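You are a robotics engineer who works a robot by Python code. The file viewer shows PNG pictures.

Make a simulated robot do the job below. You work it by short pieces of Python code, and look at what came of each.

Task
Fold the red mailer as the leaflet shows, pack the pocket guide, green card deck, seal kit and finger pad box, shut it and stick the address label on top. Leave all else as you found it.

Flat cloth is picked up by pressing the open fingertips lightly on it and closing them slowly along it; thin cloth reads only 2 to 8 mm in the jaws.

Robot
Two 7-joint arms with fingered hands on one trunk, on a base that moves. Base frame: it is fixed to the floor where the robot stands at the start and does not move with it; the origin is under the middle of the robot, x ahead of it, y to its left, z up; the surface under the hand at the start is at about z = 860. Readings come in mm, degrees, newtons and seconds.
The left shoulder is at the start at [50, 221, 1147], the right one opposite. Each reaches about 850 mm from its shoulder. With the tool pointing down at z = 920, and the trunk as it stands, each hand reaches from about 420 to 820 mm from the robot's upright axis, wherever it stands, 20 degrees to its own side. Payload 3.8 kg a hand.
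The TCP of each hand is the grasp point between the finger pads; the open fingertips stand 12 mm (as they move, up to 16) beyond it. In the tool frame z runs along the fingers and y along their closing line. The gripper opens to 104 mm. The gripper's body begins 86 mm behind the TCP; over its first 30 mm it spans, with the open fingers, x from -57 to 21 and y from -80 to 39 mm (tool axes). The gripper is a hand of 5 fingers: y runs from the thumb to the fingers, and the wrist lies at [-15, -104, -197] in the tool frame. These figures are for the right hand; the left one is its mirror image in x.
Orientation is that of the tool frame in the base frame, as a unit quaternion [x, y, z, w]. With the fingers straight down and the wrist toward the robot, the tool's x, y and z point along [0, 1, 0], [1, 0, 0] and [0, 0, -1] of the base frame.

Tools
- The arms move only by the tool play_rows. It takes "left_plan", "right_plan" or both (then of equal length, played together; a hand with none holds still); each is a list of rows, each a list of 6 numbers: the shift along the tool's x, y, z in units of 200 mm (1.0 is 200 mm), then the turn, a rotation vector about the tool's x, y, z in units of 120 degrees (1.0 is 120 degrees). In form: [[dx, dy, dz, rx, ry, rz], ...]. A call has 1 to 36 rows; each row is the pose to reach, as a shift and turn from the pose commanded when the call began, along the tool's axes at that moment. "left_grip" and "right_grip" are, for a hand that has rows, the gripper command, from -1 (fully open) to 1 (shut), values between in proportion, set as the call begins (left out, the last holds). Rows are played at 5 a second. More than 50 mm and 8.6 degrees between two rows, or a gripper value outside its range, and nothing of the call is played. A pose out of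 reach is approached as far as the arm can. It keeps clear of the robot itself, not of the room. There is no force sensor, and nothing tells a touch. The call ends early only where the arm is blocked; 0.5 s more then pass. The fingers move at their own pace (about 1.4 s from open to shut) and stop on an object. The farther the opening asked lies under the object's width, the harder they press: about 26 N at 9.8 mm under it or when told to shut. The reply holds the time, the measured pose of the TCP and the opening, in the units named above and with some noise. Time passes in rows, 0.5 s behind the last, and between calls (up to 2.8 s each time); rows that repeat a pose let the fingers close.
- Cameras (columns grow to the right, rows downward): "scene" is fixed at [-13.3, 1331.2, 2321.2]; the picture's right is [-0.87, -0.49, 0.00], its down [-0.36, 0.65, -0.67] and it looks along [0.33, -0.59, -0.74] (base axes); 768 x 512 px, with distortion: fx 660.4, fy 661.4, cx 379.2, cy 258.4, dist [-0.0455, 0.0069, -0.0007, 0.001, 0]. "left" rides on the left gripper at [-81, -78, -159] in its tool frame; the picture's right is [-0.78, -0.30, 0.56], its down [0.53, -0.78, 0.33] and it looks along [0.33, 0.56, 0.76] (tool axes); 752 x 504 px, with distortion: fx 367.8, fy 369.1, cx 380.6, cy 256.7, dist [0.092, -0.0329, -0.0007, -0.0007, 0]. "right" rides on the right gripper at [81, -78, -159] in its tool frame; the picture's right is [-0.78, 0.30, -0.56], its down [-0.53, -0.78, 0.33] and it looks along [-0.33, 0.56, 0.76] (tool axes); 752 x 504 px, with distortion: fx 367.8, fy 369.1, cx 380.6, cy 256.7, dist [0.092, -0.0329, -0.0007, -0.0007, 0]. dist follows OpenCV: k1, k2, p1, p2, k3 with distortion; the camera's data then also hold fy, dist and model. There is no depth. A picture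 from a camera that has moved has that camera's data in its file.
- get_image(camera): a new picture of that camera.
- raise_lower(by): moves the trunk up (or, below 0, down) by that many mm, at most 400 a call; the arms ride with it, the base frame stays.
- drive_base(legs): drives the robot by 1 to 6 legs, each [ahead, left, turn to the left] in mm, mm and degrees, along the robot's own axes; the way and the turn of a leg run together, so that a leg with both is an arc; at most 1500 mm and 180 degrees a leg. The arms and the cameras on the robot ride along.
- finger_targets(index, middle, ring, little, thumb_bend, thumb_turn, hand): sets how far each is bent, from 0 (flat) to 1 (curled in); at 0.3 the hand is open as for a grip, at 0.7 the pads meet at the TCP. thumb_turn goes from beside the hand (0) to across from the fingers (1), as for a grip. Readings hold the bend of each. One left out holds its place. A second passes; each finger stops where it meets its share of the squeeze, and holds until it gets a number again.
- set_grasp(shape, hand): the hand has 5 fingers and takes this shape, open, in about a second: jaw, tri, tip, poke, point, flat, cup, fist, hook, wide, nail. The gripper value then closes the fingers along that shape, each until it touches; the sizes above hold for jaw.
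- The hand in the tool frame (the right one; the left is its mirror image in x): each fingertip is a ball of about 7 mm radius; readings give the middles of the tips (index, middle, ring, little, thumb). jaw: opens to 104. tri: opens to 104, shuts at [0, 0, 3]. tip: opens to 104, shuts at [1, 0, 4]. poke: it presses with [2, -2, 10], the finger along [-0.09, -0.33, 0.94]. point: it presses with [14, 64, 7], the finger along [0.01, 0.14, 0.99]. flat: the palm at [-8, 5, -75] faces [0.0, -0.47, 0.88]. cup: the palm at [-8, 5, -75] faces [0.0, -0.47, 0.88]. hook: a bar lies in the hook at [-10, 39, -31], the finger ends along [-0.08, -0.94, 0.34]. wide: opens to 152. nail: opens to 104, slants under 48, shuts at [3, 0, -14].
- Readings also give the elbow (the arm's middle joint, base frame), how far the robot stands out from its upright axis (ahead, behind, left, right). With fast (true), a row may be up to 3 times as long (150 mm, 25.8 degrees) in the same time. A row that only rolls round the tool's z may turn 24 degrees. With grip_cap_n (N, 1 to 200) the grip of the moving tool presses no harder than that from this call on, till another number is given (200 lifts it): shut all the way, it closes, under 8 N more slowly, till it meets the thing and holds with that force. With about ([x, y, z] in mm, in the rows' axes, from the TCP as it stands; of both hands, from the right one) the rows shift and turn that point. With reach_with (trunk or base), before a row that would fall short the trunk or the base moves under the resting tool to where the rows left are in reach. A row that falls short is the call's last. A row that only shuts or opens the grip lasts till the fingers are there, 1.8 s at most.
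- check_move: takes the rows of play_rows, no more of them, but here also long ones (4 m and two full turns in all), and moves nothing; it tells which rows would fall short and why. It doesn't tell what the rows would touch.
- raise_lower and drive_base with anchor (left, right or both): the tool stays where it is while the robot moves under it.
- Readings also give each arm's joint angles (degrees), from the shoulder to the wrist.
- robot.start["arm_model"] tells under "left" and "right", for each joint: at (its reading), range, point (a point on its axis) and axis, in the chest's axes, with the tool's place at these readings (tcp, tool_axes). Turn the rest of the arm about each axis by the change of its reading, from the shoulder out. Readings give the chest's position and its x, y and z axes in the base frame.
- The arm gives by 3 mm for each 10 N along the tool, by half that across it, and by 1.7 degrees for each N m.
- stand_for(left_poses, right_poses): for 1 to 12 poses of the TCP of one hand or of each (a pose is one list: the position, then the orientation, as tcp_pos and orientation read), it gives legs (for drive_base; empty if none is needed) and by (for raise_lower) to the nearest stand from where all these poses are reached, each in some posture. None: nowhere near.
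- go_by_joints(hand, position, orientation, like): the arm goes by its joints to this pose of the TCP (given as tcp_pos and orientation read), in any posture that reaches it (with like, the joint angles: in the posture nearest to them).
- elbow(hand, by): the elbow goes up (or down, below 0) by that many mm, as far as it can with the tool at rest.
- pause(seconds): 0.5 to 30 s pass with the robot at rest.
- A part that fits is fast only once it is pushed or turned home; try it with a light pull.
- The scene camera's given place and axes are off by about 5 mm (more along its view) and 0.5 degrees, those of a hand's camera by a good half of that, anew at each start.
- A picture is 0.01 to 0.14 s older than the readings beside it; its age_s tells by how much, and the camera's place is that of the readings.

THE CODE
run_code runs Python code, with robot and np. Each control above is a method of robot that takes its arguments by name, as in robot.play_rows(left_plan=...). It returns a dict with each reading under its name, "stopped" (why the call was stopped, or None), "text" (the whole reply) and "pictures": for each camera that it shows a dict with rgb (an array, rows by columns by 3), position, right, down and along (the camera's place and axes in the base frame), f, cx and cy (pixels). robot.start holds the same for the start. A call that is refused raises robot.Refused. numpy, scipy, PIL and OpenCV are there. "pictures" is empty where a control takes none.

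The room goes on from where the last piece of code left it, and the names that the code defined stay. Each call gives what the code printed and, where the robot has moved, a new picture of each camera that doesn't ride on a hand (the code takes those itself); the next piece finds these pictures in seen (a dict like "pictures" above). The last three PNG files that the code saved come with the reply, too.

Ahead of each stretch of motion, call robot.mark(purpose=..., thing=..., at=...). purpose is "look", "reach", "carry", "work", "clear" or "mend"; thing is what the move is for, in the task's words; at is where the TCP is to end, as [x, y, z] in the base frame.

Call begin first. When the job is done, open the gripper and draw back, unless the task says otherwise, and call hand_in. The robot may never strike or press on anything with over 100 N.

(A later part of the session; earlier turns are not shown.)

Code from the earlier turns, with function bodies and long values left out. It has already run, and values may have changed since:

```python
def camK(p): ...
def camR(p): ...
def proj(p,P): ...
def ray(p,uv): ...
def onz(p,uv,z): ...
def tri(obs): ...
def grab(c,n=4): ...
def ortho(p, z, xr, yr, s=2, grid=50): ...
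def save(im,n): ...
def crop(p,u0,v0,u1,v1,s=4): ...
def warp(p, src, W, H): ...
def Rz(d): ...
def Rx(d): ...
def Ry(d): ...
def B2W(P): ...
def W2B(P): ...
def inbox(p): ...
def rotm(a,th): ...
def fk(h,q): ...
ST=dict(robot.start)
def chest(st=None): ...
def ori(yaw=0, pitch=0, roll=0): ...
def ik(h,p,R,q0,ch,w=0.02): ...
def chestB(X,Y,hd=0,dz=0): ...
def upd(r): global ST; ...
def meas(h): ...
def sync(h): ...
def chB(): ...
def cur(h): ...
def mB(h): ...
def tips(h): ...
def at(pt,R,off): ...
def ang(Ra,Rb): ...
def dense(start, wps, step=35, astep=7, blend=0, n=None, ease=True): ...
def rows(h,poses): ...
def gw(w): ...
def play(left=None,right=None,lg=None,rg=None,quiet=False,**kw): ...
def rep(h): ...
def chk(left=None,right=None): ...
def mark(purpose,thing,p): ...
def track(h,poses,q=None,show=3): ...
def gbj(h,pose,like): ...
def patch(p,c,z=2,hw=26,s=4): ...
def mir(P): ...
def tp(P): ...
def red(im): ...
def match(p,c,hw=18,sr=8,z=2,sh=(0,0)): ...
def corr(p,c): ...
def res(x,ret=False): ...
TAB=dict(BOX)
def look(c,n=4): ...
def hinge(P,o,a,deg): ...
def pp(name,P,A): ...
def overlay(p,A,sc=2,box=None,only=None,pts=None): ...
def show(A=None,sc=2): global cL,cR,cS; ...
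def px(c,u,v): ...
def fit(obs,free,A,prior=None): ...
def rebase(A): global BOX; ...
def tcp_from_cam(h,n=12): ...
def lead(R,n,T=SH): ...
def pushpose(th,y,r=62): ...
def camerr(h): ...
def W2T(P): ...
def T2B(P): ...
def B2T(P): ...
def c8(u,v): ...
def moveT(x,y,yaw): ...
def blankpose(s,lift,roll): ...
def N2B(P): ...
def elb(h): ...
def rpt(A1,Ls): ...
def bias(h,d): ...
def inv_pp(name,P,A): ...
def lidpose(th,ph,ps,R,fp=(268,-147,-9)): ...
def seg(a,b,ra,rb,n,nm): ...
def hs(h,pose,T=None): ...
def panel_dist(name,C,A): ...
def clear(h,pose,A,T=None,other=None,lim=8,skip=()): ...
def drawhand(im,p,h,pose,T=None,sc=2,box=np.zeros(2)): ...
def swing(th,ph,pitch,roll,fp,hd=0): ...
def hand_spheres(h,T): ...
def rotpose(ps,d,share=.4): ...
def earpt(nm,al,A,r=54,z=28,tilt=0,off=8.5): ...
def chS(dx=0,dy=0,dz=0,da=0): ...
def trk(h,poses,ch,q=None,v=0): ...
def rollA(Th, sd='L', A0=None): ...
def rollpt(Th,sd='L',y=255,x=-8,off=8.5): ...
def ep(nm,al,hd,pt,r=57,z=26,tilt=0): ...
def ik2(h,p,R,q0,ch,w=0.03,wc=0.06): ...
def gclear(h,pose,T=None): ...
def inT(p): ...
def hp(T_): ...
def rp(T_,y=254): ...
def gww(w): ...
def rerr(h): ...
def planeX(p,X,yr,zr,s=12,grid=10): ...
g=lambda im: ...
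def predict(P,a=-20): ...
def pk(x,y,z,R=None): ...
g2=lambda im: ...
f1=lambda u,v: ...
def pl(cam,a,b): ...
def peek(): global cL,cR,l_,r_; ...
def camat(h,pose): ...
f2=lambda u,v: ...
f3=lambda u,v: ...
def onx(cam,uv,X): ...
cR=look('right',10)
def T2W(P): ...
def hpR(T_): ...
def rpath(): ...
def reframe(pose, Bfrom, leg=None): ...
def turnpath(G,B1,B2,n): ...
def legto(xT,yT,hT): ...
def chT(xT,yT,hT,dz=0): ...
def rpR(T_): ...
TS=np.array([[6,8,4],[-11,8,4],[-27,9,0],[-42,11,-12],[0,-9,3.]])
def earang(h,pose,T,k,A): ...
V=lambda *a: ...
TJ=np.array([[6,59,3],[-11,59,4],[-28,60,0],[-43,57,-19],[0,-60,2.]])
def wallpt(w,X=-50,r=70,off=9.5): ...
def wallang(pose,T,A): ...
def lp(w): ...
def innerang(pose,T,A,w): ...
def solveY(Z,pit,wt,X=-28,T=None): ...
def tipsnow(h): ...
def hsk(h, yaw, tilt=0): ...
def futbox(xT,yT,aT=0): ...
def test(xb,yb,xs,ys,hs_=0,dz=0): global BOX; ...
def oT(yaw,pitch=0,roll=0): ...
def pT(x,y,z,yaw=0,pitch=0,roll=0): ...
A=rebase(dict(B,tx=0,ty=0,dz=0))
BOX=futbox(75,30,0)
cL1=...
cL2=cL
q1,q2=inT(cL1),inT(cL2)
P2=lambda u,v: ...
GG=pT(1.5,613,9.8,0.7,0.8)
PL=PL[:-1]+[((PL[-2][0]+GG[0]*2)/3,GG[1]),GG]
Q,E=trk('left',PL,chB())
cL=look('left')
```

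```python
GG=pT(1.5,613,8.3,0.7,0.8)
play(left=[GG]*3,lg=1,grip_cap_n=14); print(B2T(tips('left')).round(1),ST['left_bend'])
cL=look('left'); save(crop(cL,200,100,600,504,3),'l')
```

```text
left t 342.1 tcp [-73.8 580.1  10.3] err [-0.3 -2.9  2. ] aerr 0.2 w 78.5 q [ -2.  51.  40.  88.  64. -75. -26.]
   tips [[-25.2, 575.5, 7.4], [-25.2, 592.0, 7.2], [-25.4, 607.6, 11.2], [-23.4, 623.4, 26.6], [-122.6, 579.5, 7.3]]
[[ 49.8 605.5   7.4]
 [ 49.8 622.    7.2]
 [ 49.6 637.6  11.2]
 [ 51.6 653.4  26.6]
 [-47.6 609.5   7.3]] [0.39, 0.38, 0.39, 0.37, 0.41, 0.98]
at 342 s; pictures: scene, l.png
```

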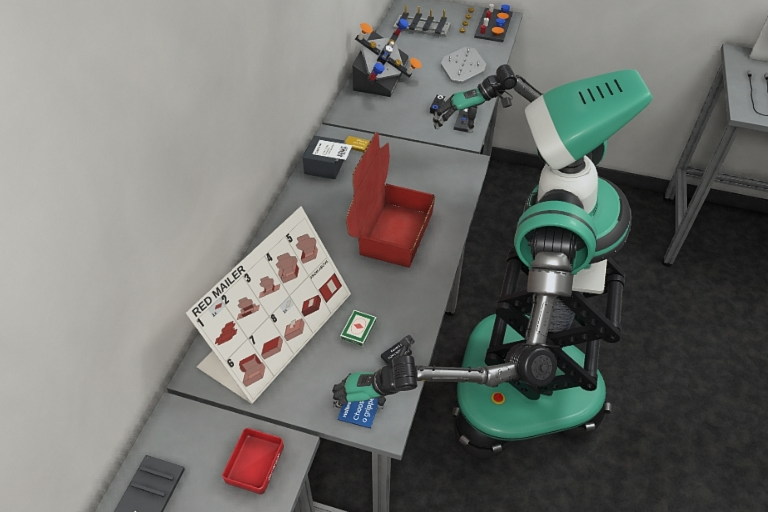

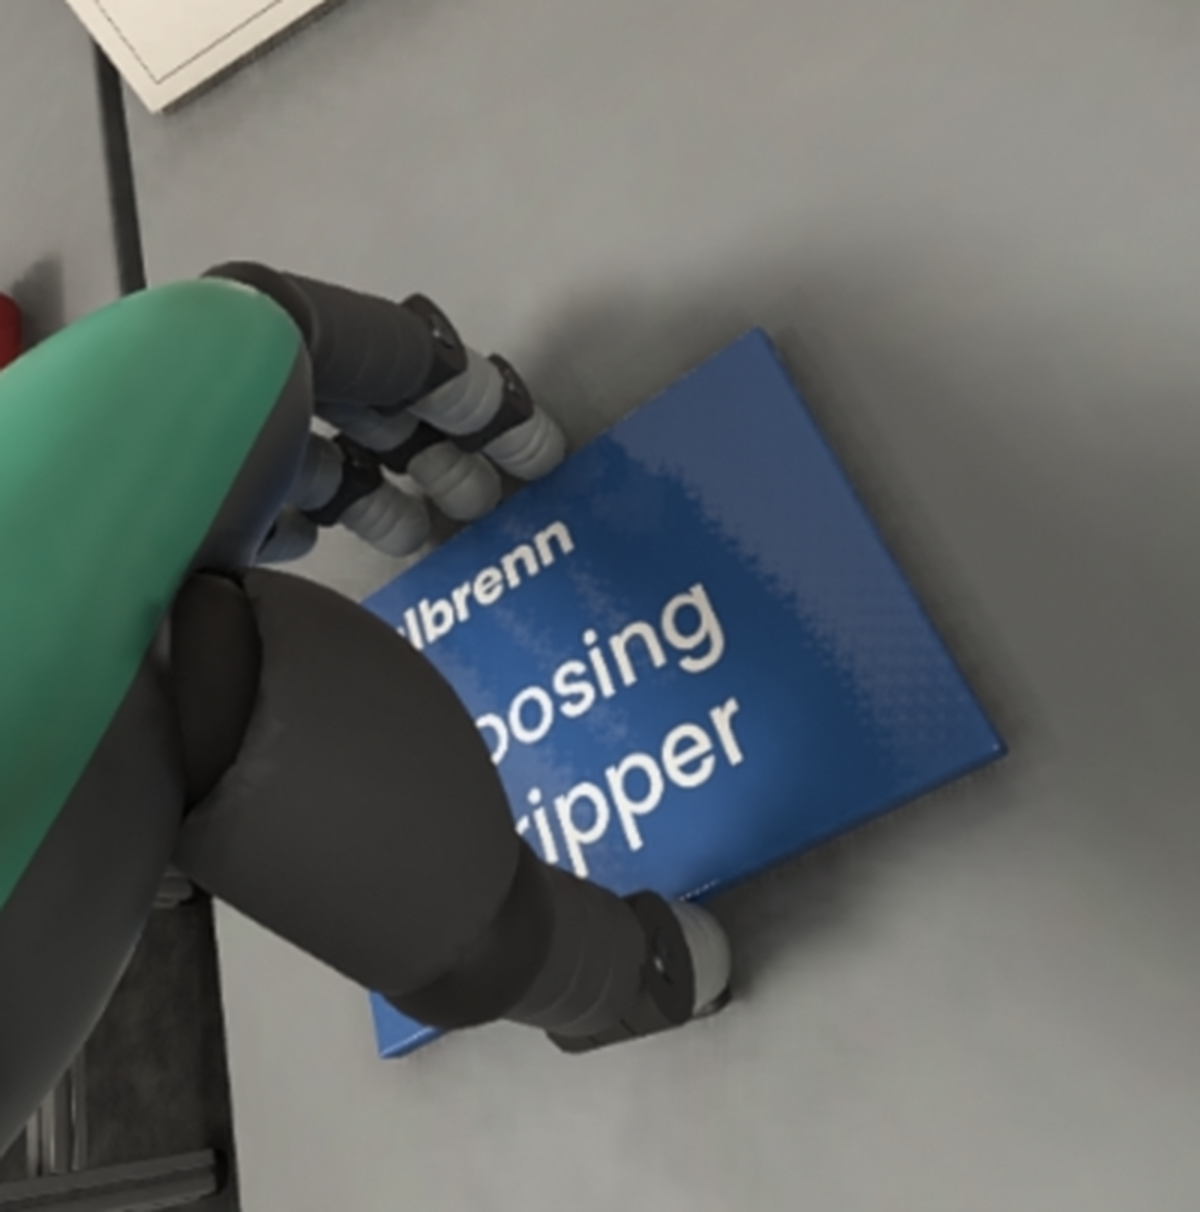

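```python
obs=[('r','base',(-78.5,-122),(111,387)),('r','base',(78.5,-122),(451,333)),('r','dustR',(273,-176.5),(728,116)),('r','dustR',(218,-176.5),(655,217)),('s','dustR',(273,-176.5),(595,162)),('s','dustL',(273,176.5),(378,548)),('s','base',(-78,122),(706,788)),('s','base',(78,122),(447,728))]
B=fit(obs,['dx','dy','yaw','back'],A); A=rebase(B); print(B2T(np.zeros(3)),BOX['a']-12.9)
PL=dense(cur('left'),[pT(1.5,613,32,0.7,0.8)],n=4)
mark('carry','pocket guide',V(-1,38,14))
play(left=PL); print(B2T(tips('left')).round(1),ST['left_bend'])
cL=look('left'); save(crop(cL,200,100,600,504,3),'l')
```

```text
{'dx': -0.3, 'dy': -5.4, 'yaw': -2.2, 'back': 87.6} res [-1.1  0.5  1.8 -1.1  1.1 -1.6 -0.  -0.1 -0.1 -1.1  1.9 -0.5 -1.5 -0.6  0.2 -1.5]
BOX {'o': array([632.16,  86.42, 860.  ]), 'a': np.float64(10.71382305984212)}
[74.74 24.56  0.  ] -2.18617694015788
left t 343.4 tcp [-94.1 583.7  32.8] err [ 1.6 -1.5  0.8] aerr 0.2 w 42.4 q [ -1.  52.  41.  89.  65. -78. -25.]
   tips [[-66.7, 579.3, 29.0], [-62.7, 596.6, 29.4], [-60.5, 612.6, 32.5], [-64.6, 628.7, 45.9], [-117.7, 582.2, 29.3]]
[[ 30.2 606.   29. ]
 [ 34.8 623.1  29.4]
 [ 37.7 639.   32.5]
 [ 34.2 655.3  45.9]
 [-20.6 610.9  29.3]] [0.54, 0.51, 0.49, 0.52, 0.54, 1.0]
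at 343 s; pictures: scene, l.png
```

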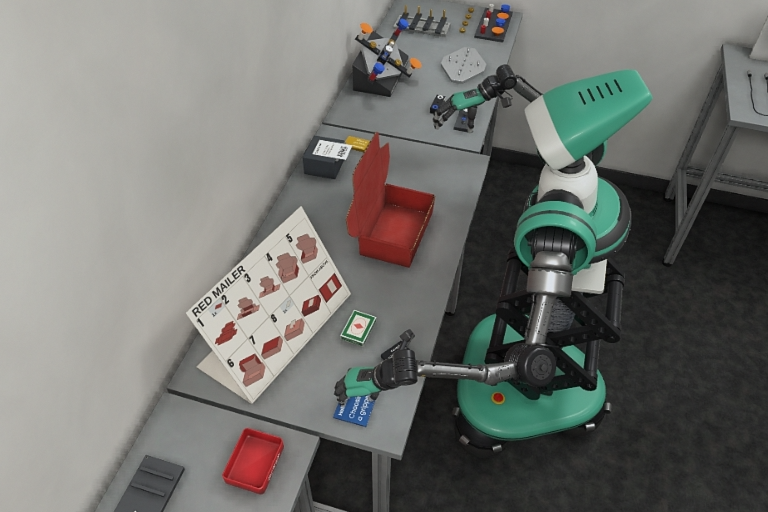

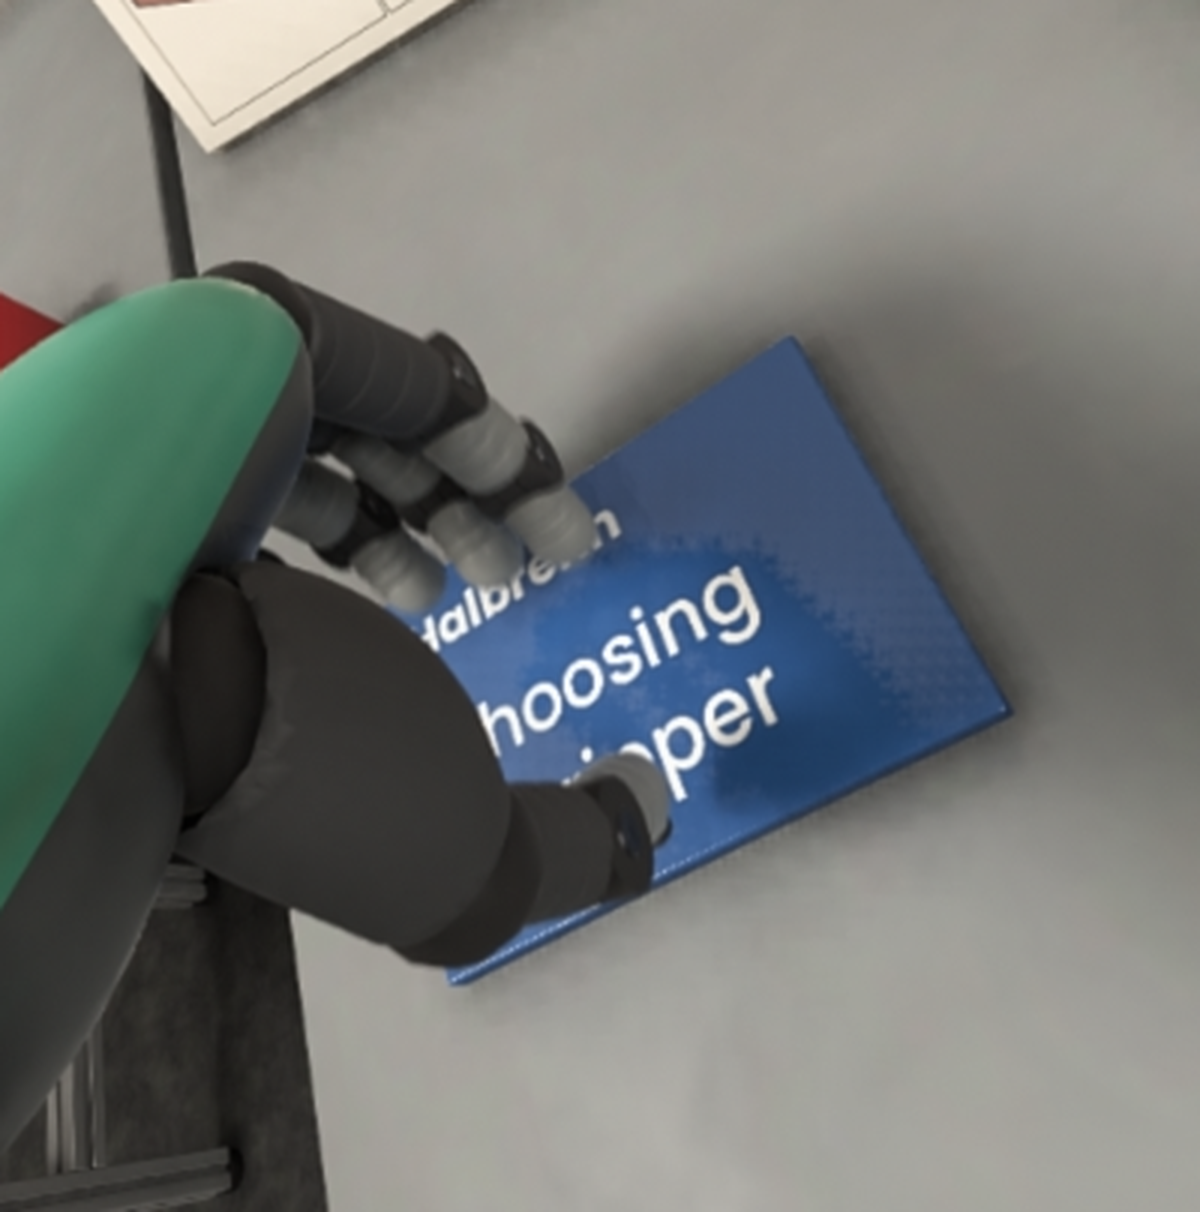

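```python
cL=look('left'); cS=look('scene',6)
save(np.hstack([ortho(inT(cL),-0.7,(-160,200),(520,860),2,20),ortho(inT(cS),-0.7,(-160,200),(520,860),2,20)]),'l'); save(ortho(inT(cL),4.3,(-90,90),(520,700),5,10),'r'); print(tipsnow('left')[0])
```

```text
[[ -7.05   5.04   3.07]
 [  9.97  11.22   3.16]
 [ 25.73   9.94  -0.86]
 [ 41.95   6.83 -12.91]
 [ -1.11 -10.99   1.85]]
at 345 s; pictures: scene, l.png, r.png
```

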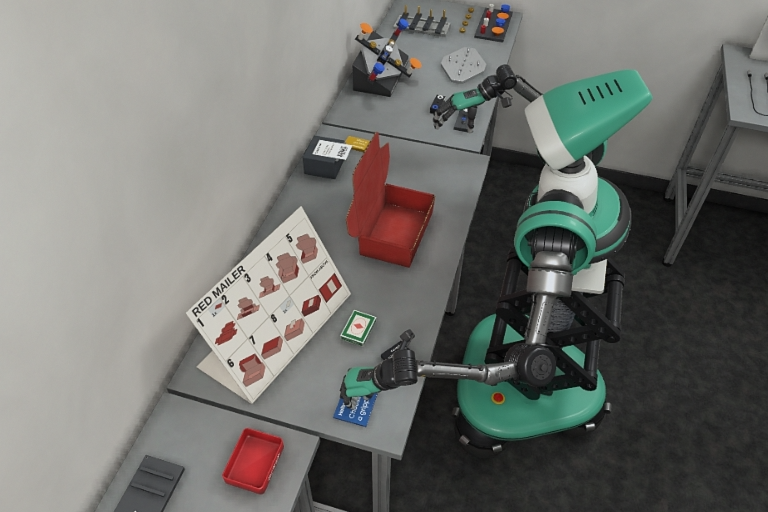

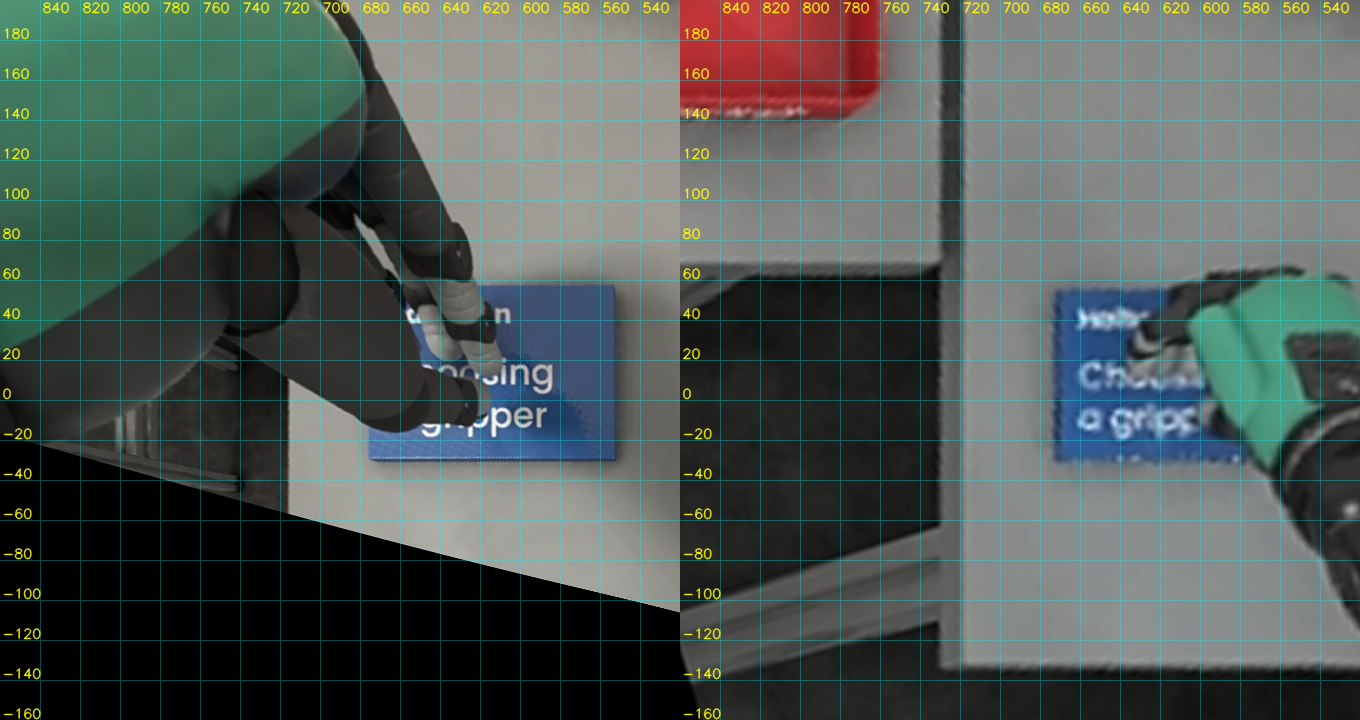

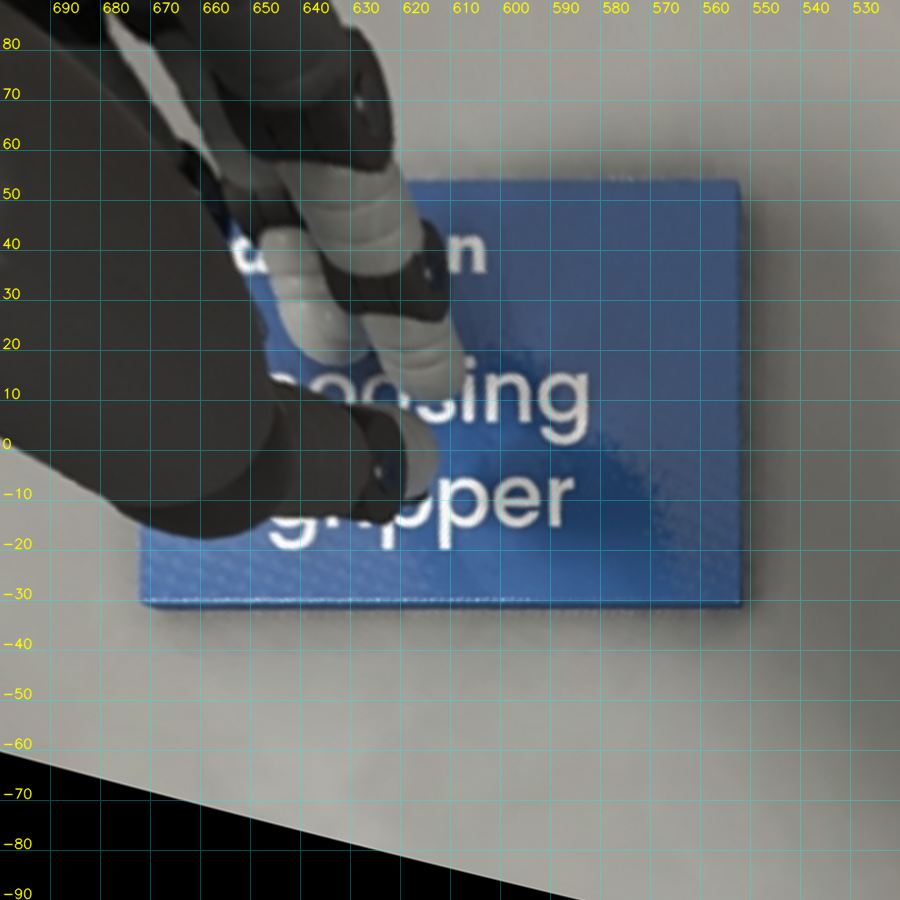

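```python
print(TAB,BOX,A)
print(TJ,TS)
cS=look('scene',3);cL=look('left',3);cR=look('right',3)
save(crop(cS,0,0,768,512,2),'s');save(crop(cL,0,0,752,504,2),'l');save(crop(cR,0,0,752,504,2),'r')
rep('left');rep('right')
```

```text
{'o': array([564.79,  45.79, 860.  ]), 'a': 12.9} {'o': array([632.16,  86.42, 860.  ]), 'a': np.float64(10.71382305984212)} {'front': np.float64(86.04190628227644), 'back': np.float64(87.60320054708558), 'lid': np.float64(-1.3808693526016949), 'tuck': 0, 'dustL': 0, 'dustR': 0, 'earBL': 93, 'earBR': 90, 'earFL': 93, 'earFR': 90, 'sideL': 90, 'sideR': 90, 'stripL': 78, 'stripR': 85, 'innerL': 102, 'innerR': 95, 'tx': 0, 'ty': 0, 'dz': 0}
[[  6.  59.   3.]
 [-11.  59.   4.]
 [-28.  60.   0.]
 [-43.  57. -19.]
 [  0. -60.   2.]] [[  6.   8.   4.]
 [-11.   8.   4.]
 [-27.   9.   0.]
 [-42.  11. -12.]
 [  0.  -9.   3.]]
left t 343.4 tcp [-94.1 583.7  32.8] err [ 1.6 -1.5  0.8] aerr 0.2 w 42.4 q [ -1.  52.  41.  89.  65. -78. -25.]
   tips [[-66.7, 579.3, 29.0], [-62.7, 596.6, 29.4], [-60.5, 612.6, 32.5], [-64.6, 628.7, 45.9], [-117.7, 582.2, 29.3]]
right t 343.4 tcp [ -72.2 -340.6  171.4] err [ 1.9 -3.7 -2.3] aerr 0.3 w 102.2 q [ -8.  54.  43. 137.  80. -77.  -1.]
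   tips [[-26.5, -309.2, 183.7], [-17.4, -323.9, 182.3], [-10.4, -339.3, 186.4], [-10.5, -355.7, 202.3], [-121.0, -366.5, 154.2]]
at 345 s; pictures: s.png, l.png, r.png
```

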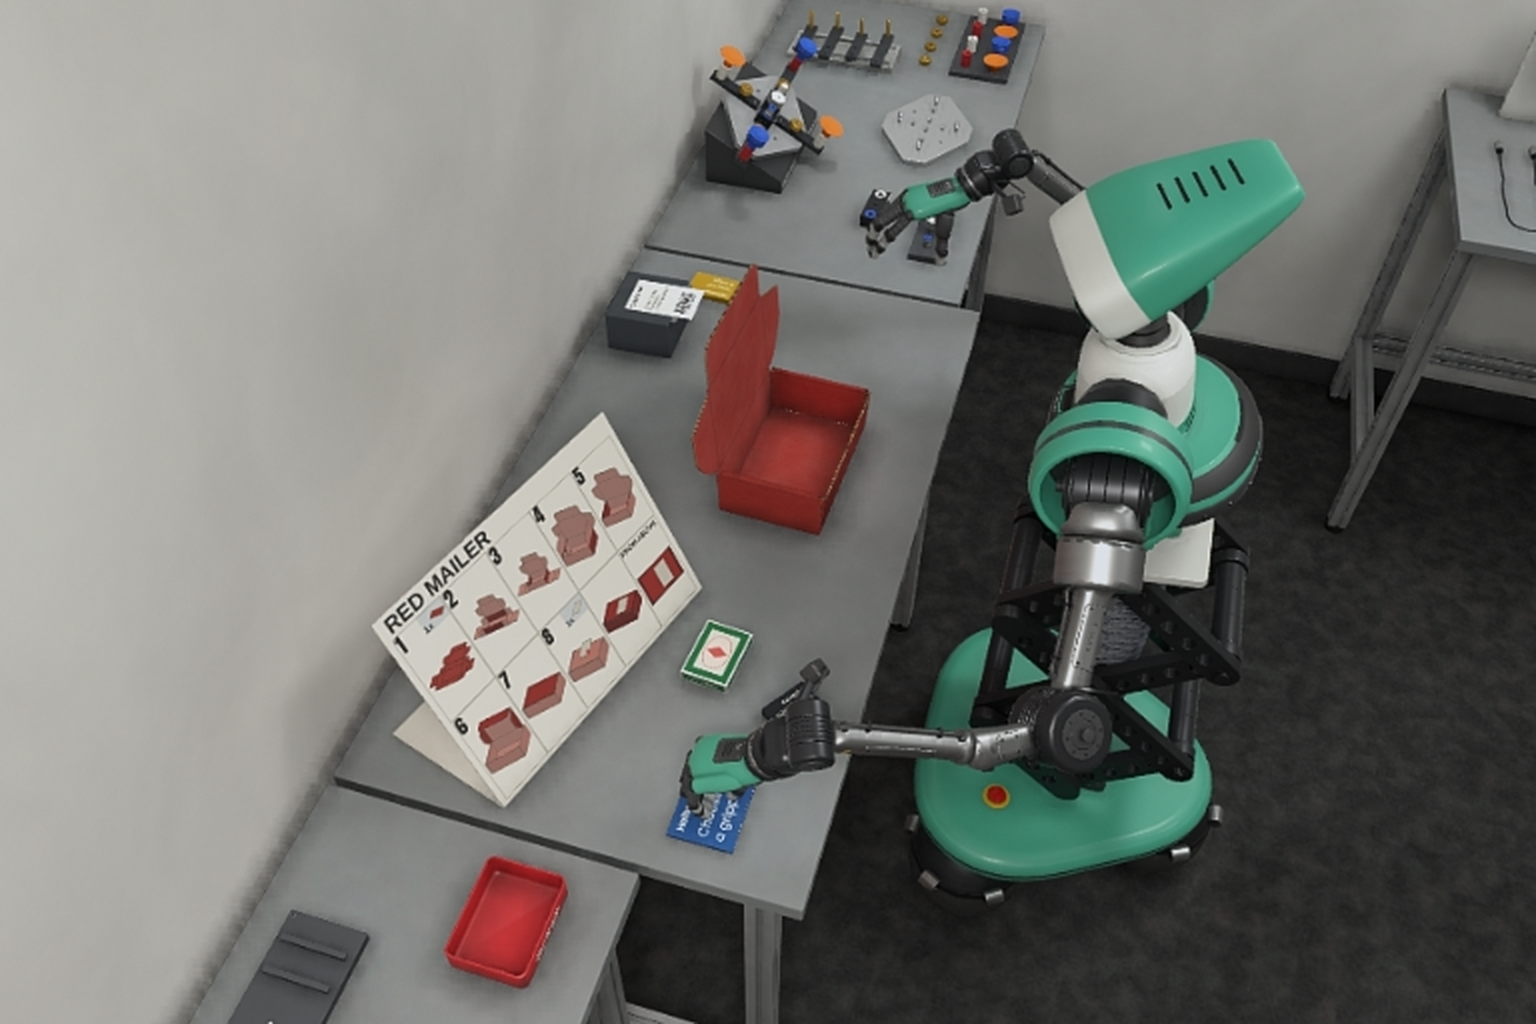

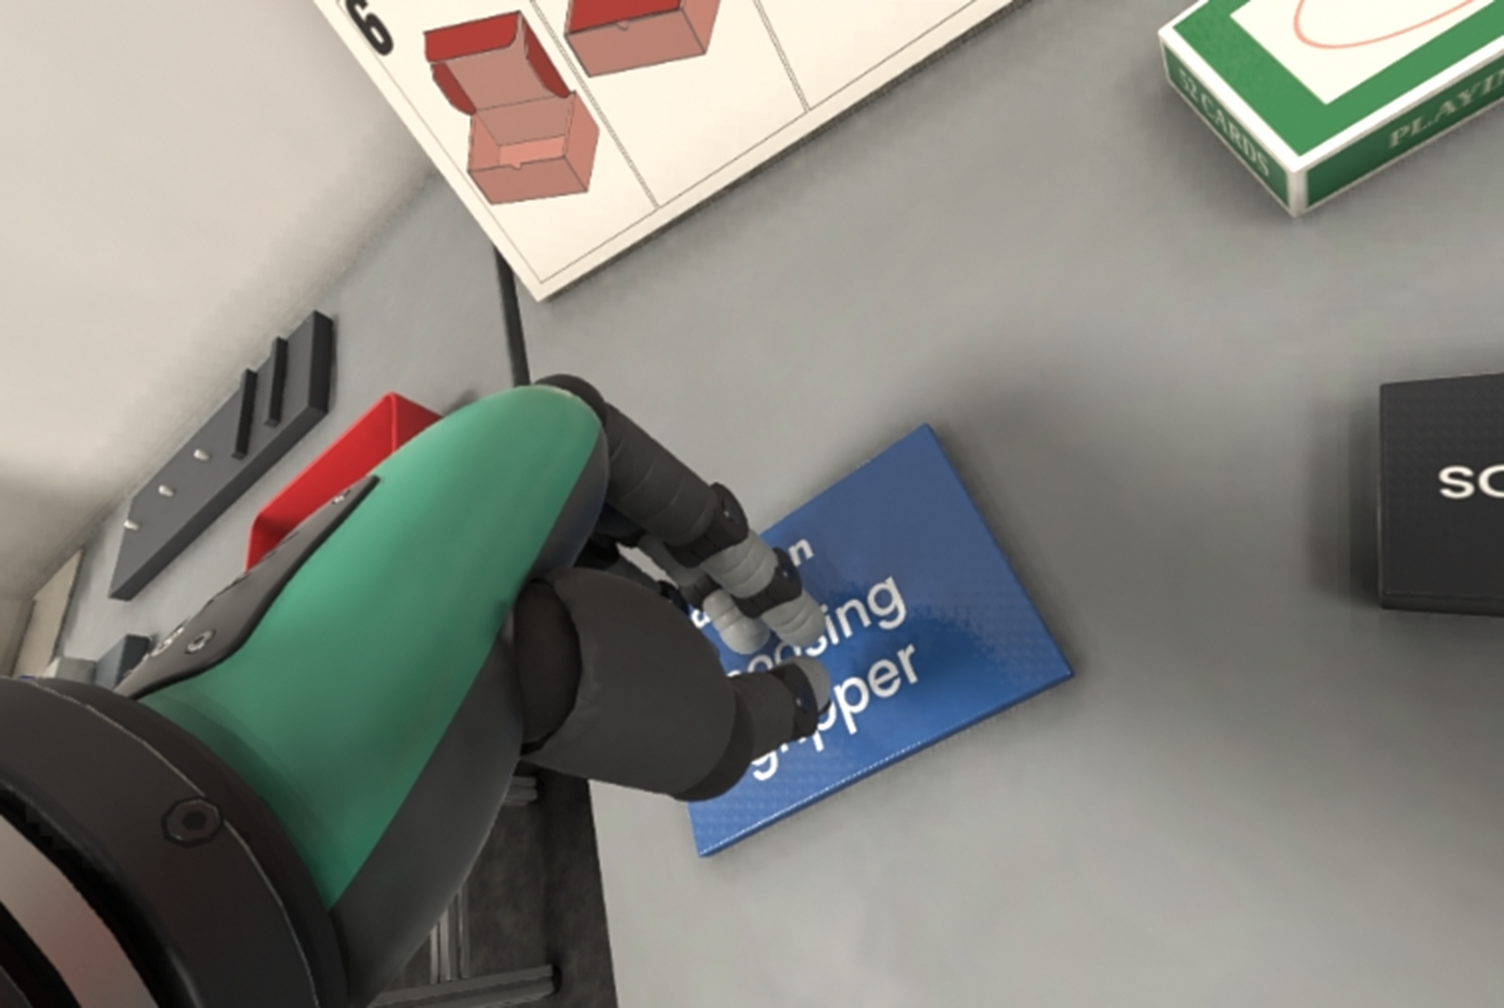

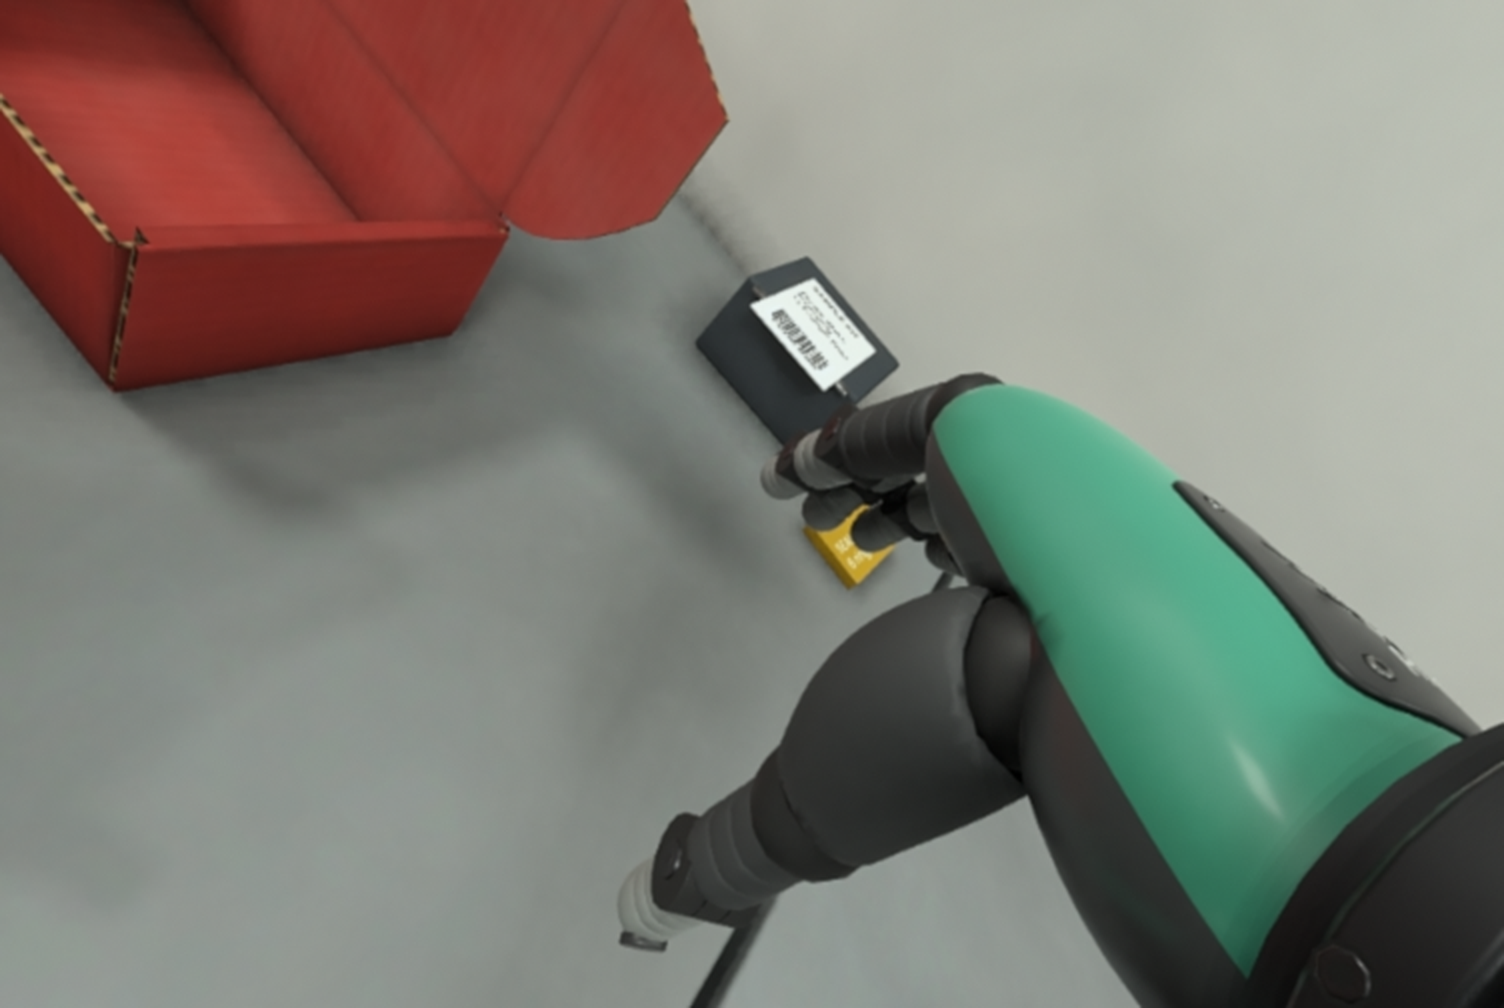

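```python
save(ortho(inT(cL),4.3,(-150,130),(520,820),4,20),'a')
save(ortho(inT(cL),-0.7,(-150,130),(520,820),4,20),'b')
save(ortho(inT(cS),-0.7,(-150,130),(520,820),4,20),'c')
print(B2T(cur('left')[0]),B2T(mB('left')[0]))
print(tipsnow('left'))
```

```text
[  1.5 613.   32. ] [  3.   611.47  32.8 ]
(array([[ -7.05,   5.04,   3.07],
       [  9.97,  11.22,   3.16],
       [ 25.73,   9.94,  -0.86],
       [ 41.95,   6.83, -12.91],
       [ -1.11, -10.99,   1.85]]), array([[ -90.2 ,  578.43,   29.  ],
       [ -84.89,  595.74,   29.  ],
       [ -87.02,  611.41,   33.  ],
       [ -91.11,  627.45,   45.  ],
       [-106.54,  583.55,   30.  ]]))
at 345 s; pictures: scene, a.png, b.png, c.png
```

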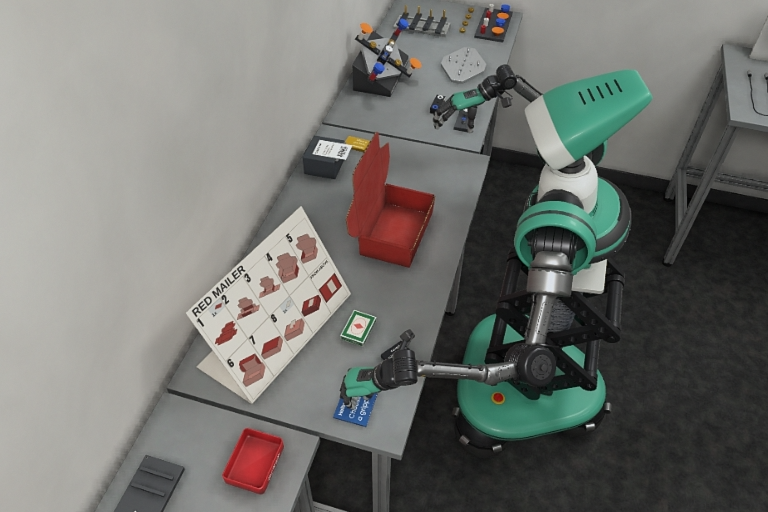

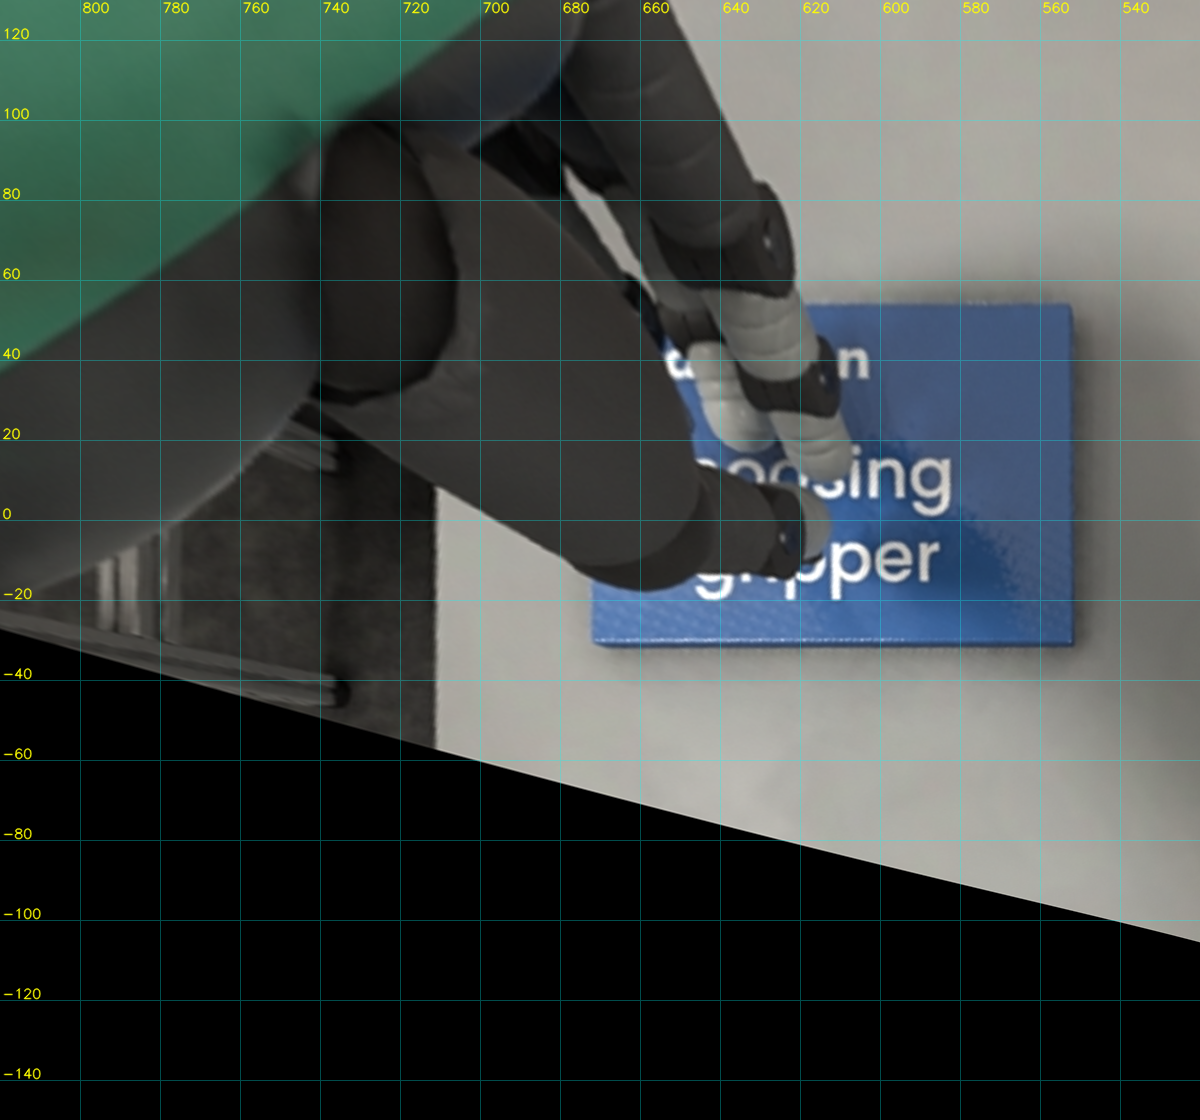

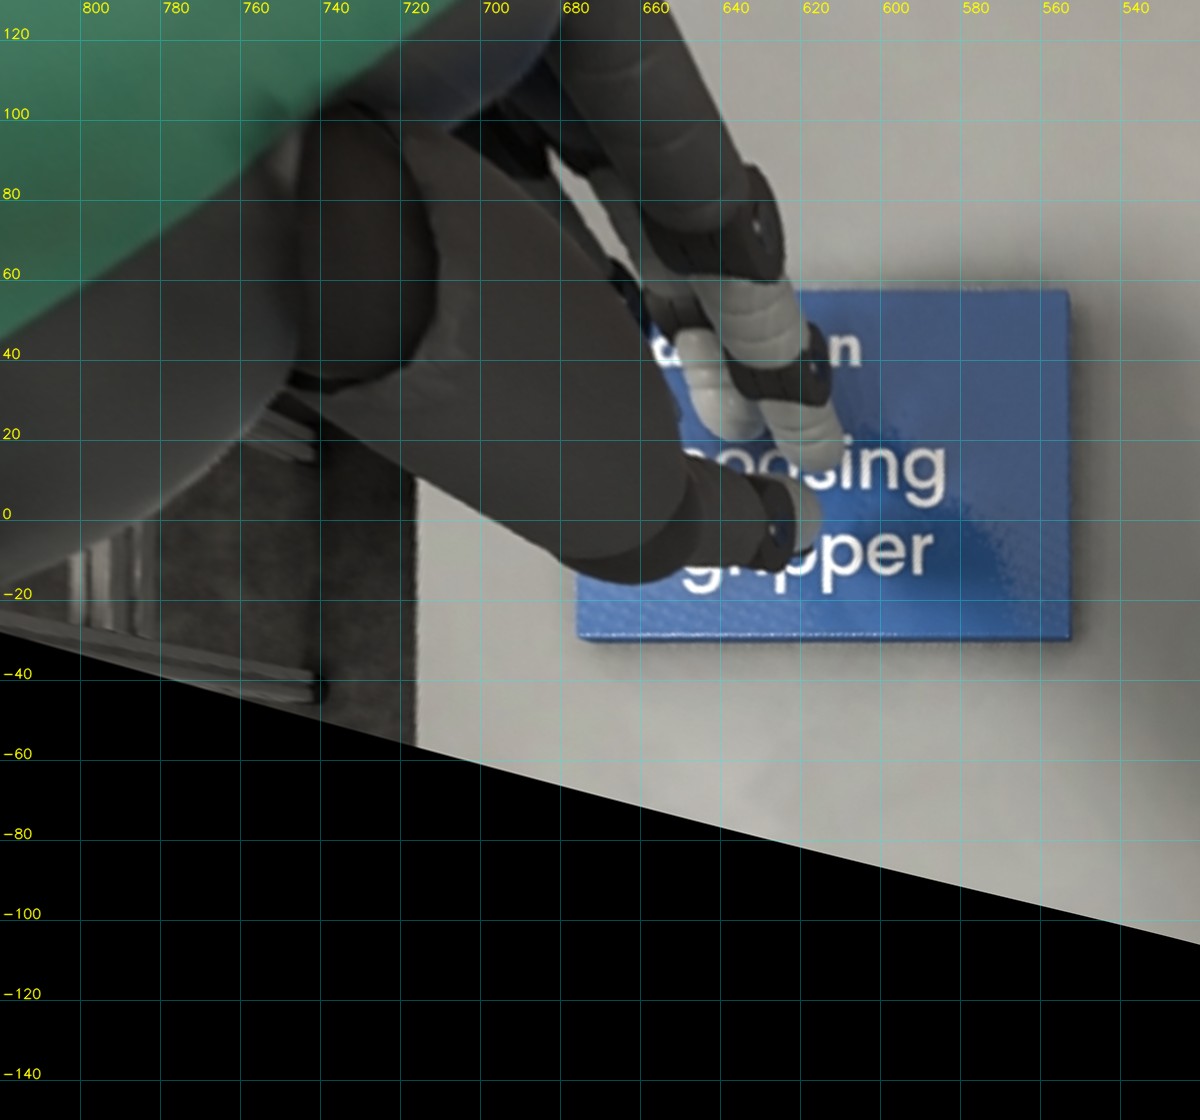

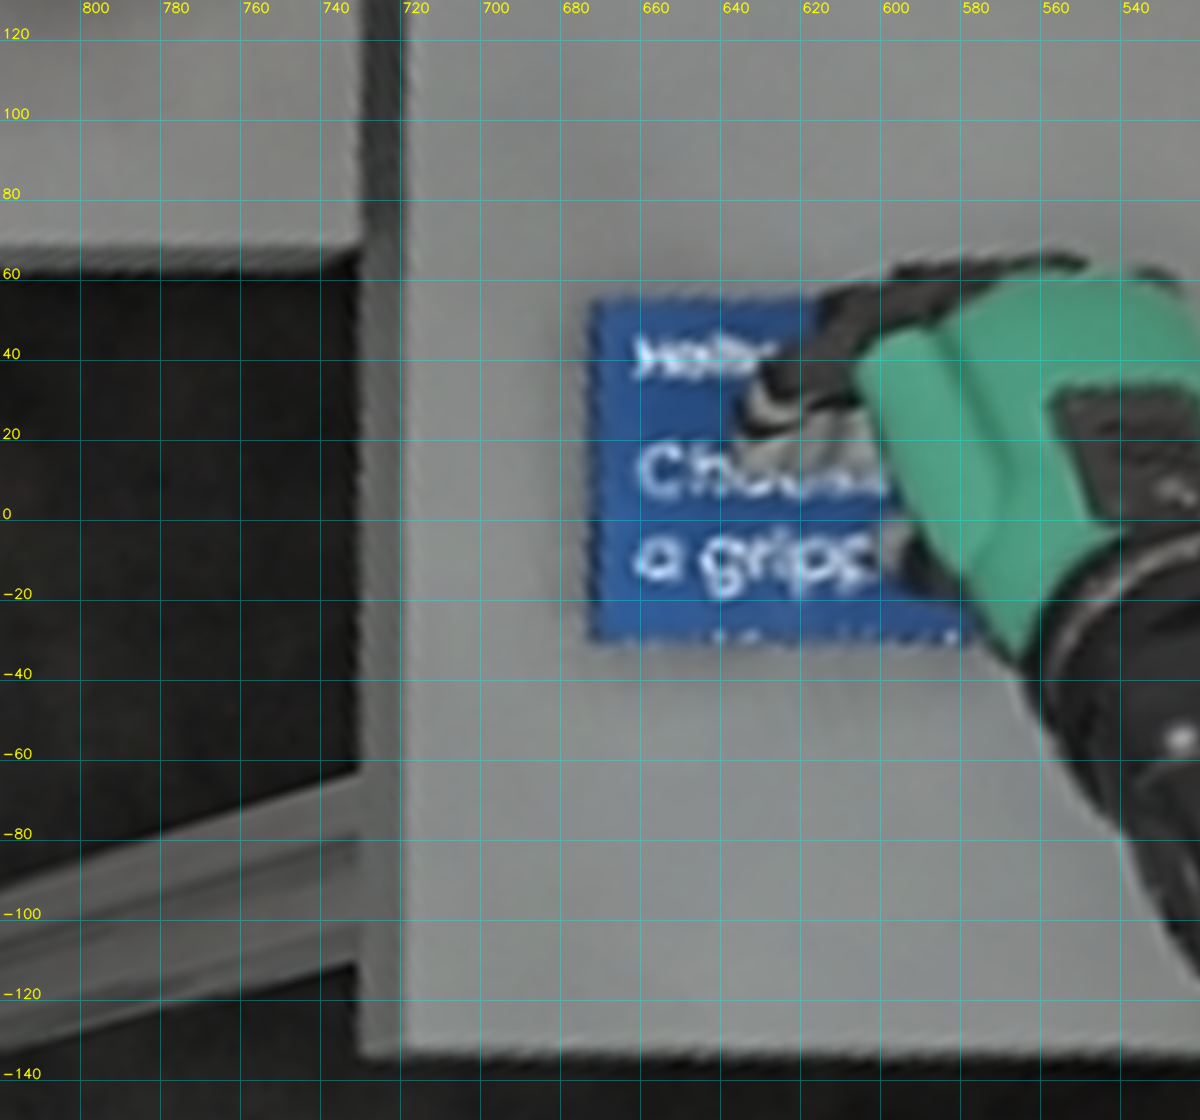

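```python
p1=pT(11,600,12.5,0.7,0.8); p2=pT(-26,687,12.5,0.7,0.8)
mark('reach','pocket guide',p1[0])
r=play(left=dense(cur('left'),[pT(10,601,20,0.7,0.8)],n=2)+[pT(11,600,15.5,0.7,0.8),p1])
print(B2T(mB('left')[0]),B2T(tips('left')).round(1))
ez=(mB('left')[0]-cur('left')[0])[2]
if not r['stopped'] and 0.8<ez<6:
    mark('work','pocket guide',p2[0])
    r=play(left=dense(cur('left'),[p2],step=16))
    print(B2T(mB('left')[0]),B2T(tips('left')).round(1))
cL=look('left',3);cS=look('scene',4)
save(crop(cL,0,0,752,504,2),'l')
save(ortho(inT(cL),4.3,(-150,130),(560,860),4,20),'a')
save(ortho(inT(cS),2,(-150,130),(560,860),4,20),'c')
```

```text
left t 346.2 tcp [-83.4 570.5  17.5] err [ 2.3 -2.1  5. ] aerr 0.4 w 0.0 q [ -1.  51.  38.  90.  63. -75. -24.]
   tips [[-80.1, 563.7, 13.4], [-80.6, 582.0, 14.6], [-82.0, 598.4, 16.3], [-79.1, 613.7, 29.1], [-86.9, 571.1, 15.3]]
[ 13.21 597.85  17.5 ] [[ 16.2 590.9  13.4]
 [ 16.4 609.2  14.6]
 [ 15.7 625.7  16.3]
 [ 19.1 640.8  29.1]
 [  9.6 598.6  15.3]]
left t 347.9 tcp [-124.   652.7   17.8] err [ 2.  -5.4  5.3] aerr 0.4 w 0.0 q [  2.  56.  43.  72.  69. -76. -39.]
   tips [[-120.7, 645.9, 13.8], [-121.2, 664.2, 14.9], [-122.6, 680.6, 16.5], [-119.7, 695.9, 29.2], [-127.6, 653.3, 15.6]]
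[-24.25 681.52  17.8 ] [[-21.3 674.6  13.8]
 [-21.  692.9  14.9]
 [-21.8 709.4  16.5]
 [-18.4 724.5  29.2]
 [-27.8 682.3  15.6]]
at 348 s; pictures: scene, l.png, a.png, c.png
```

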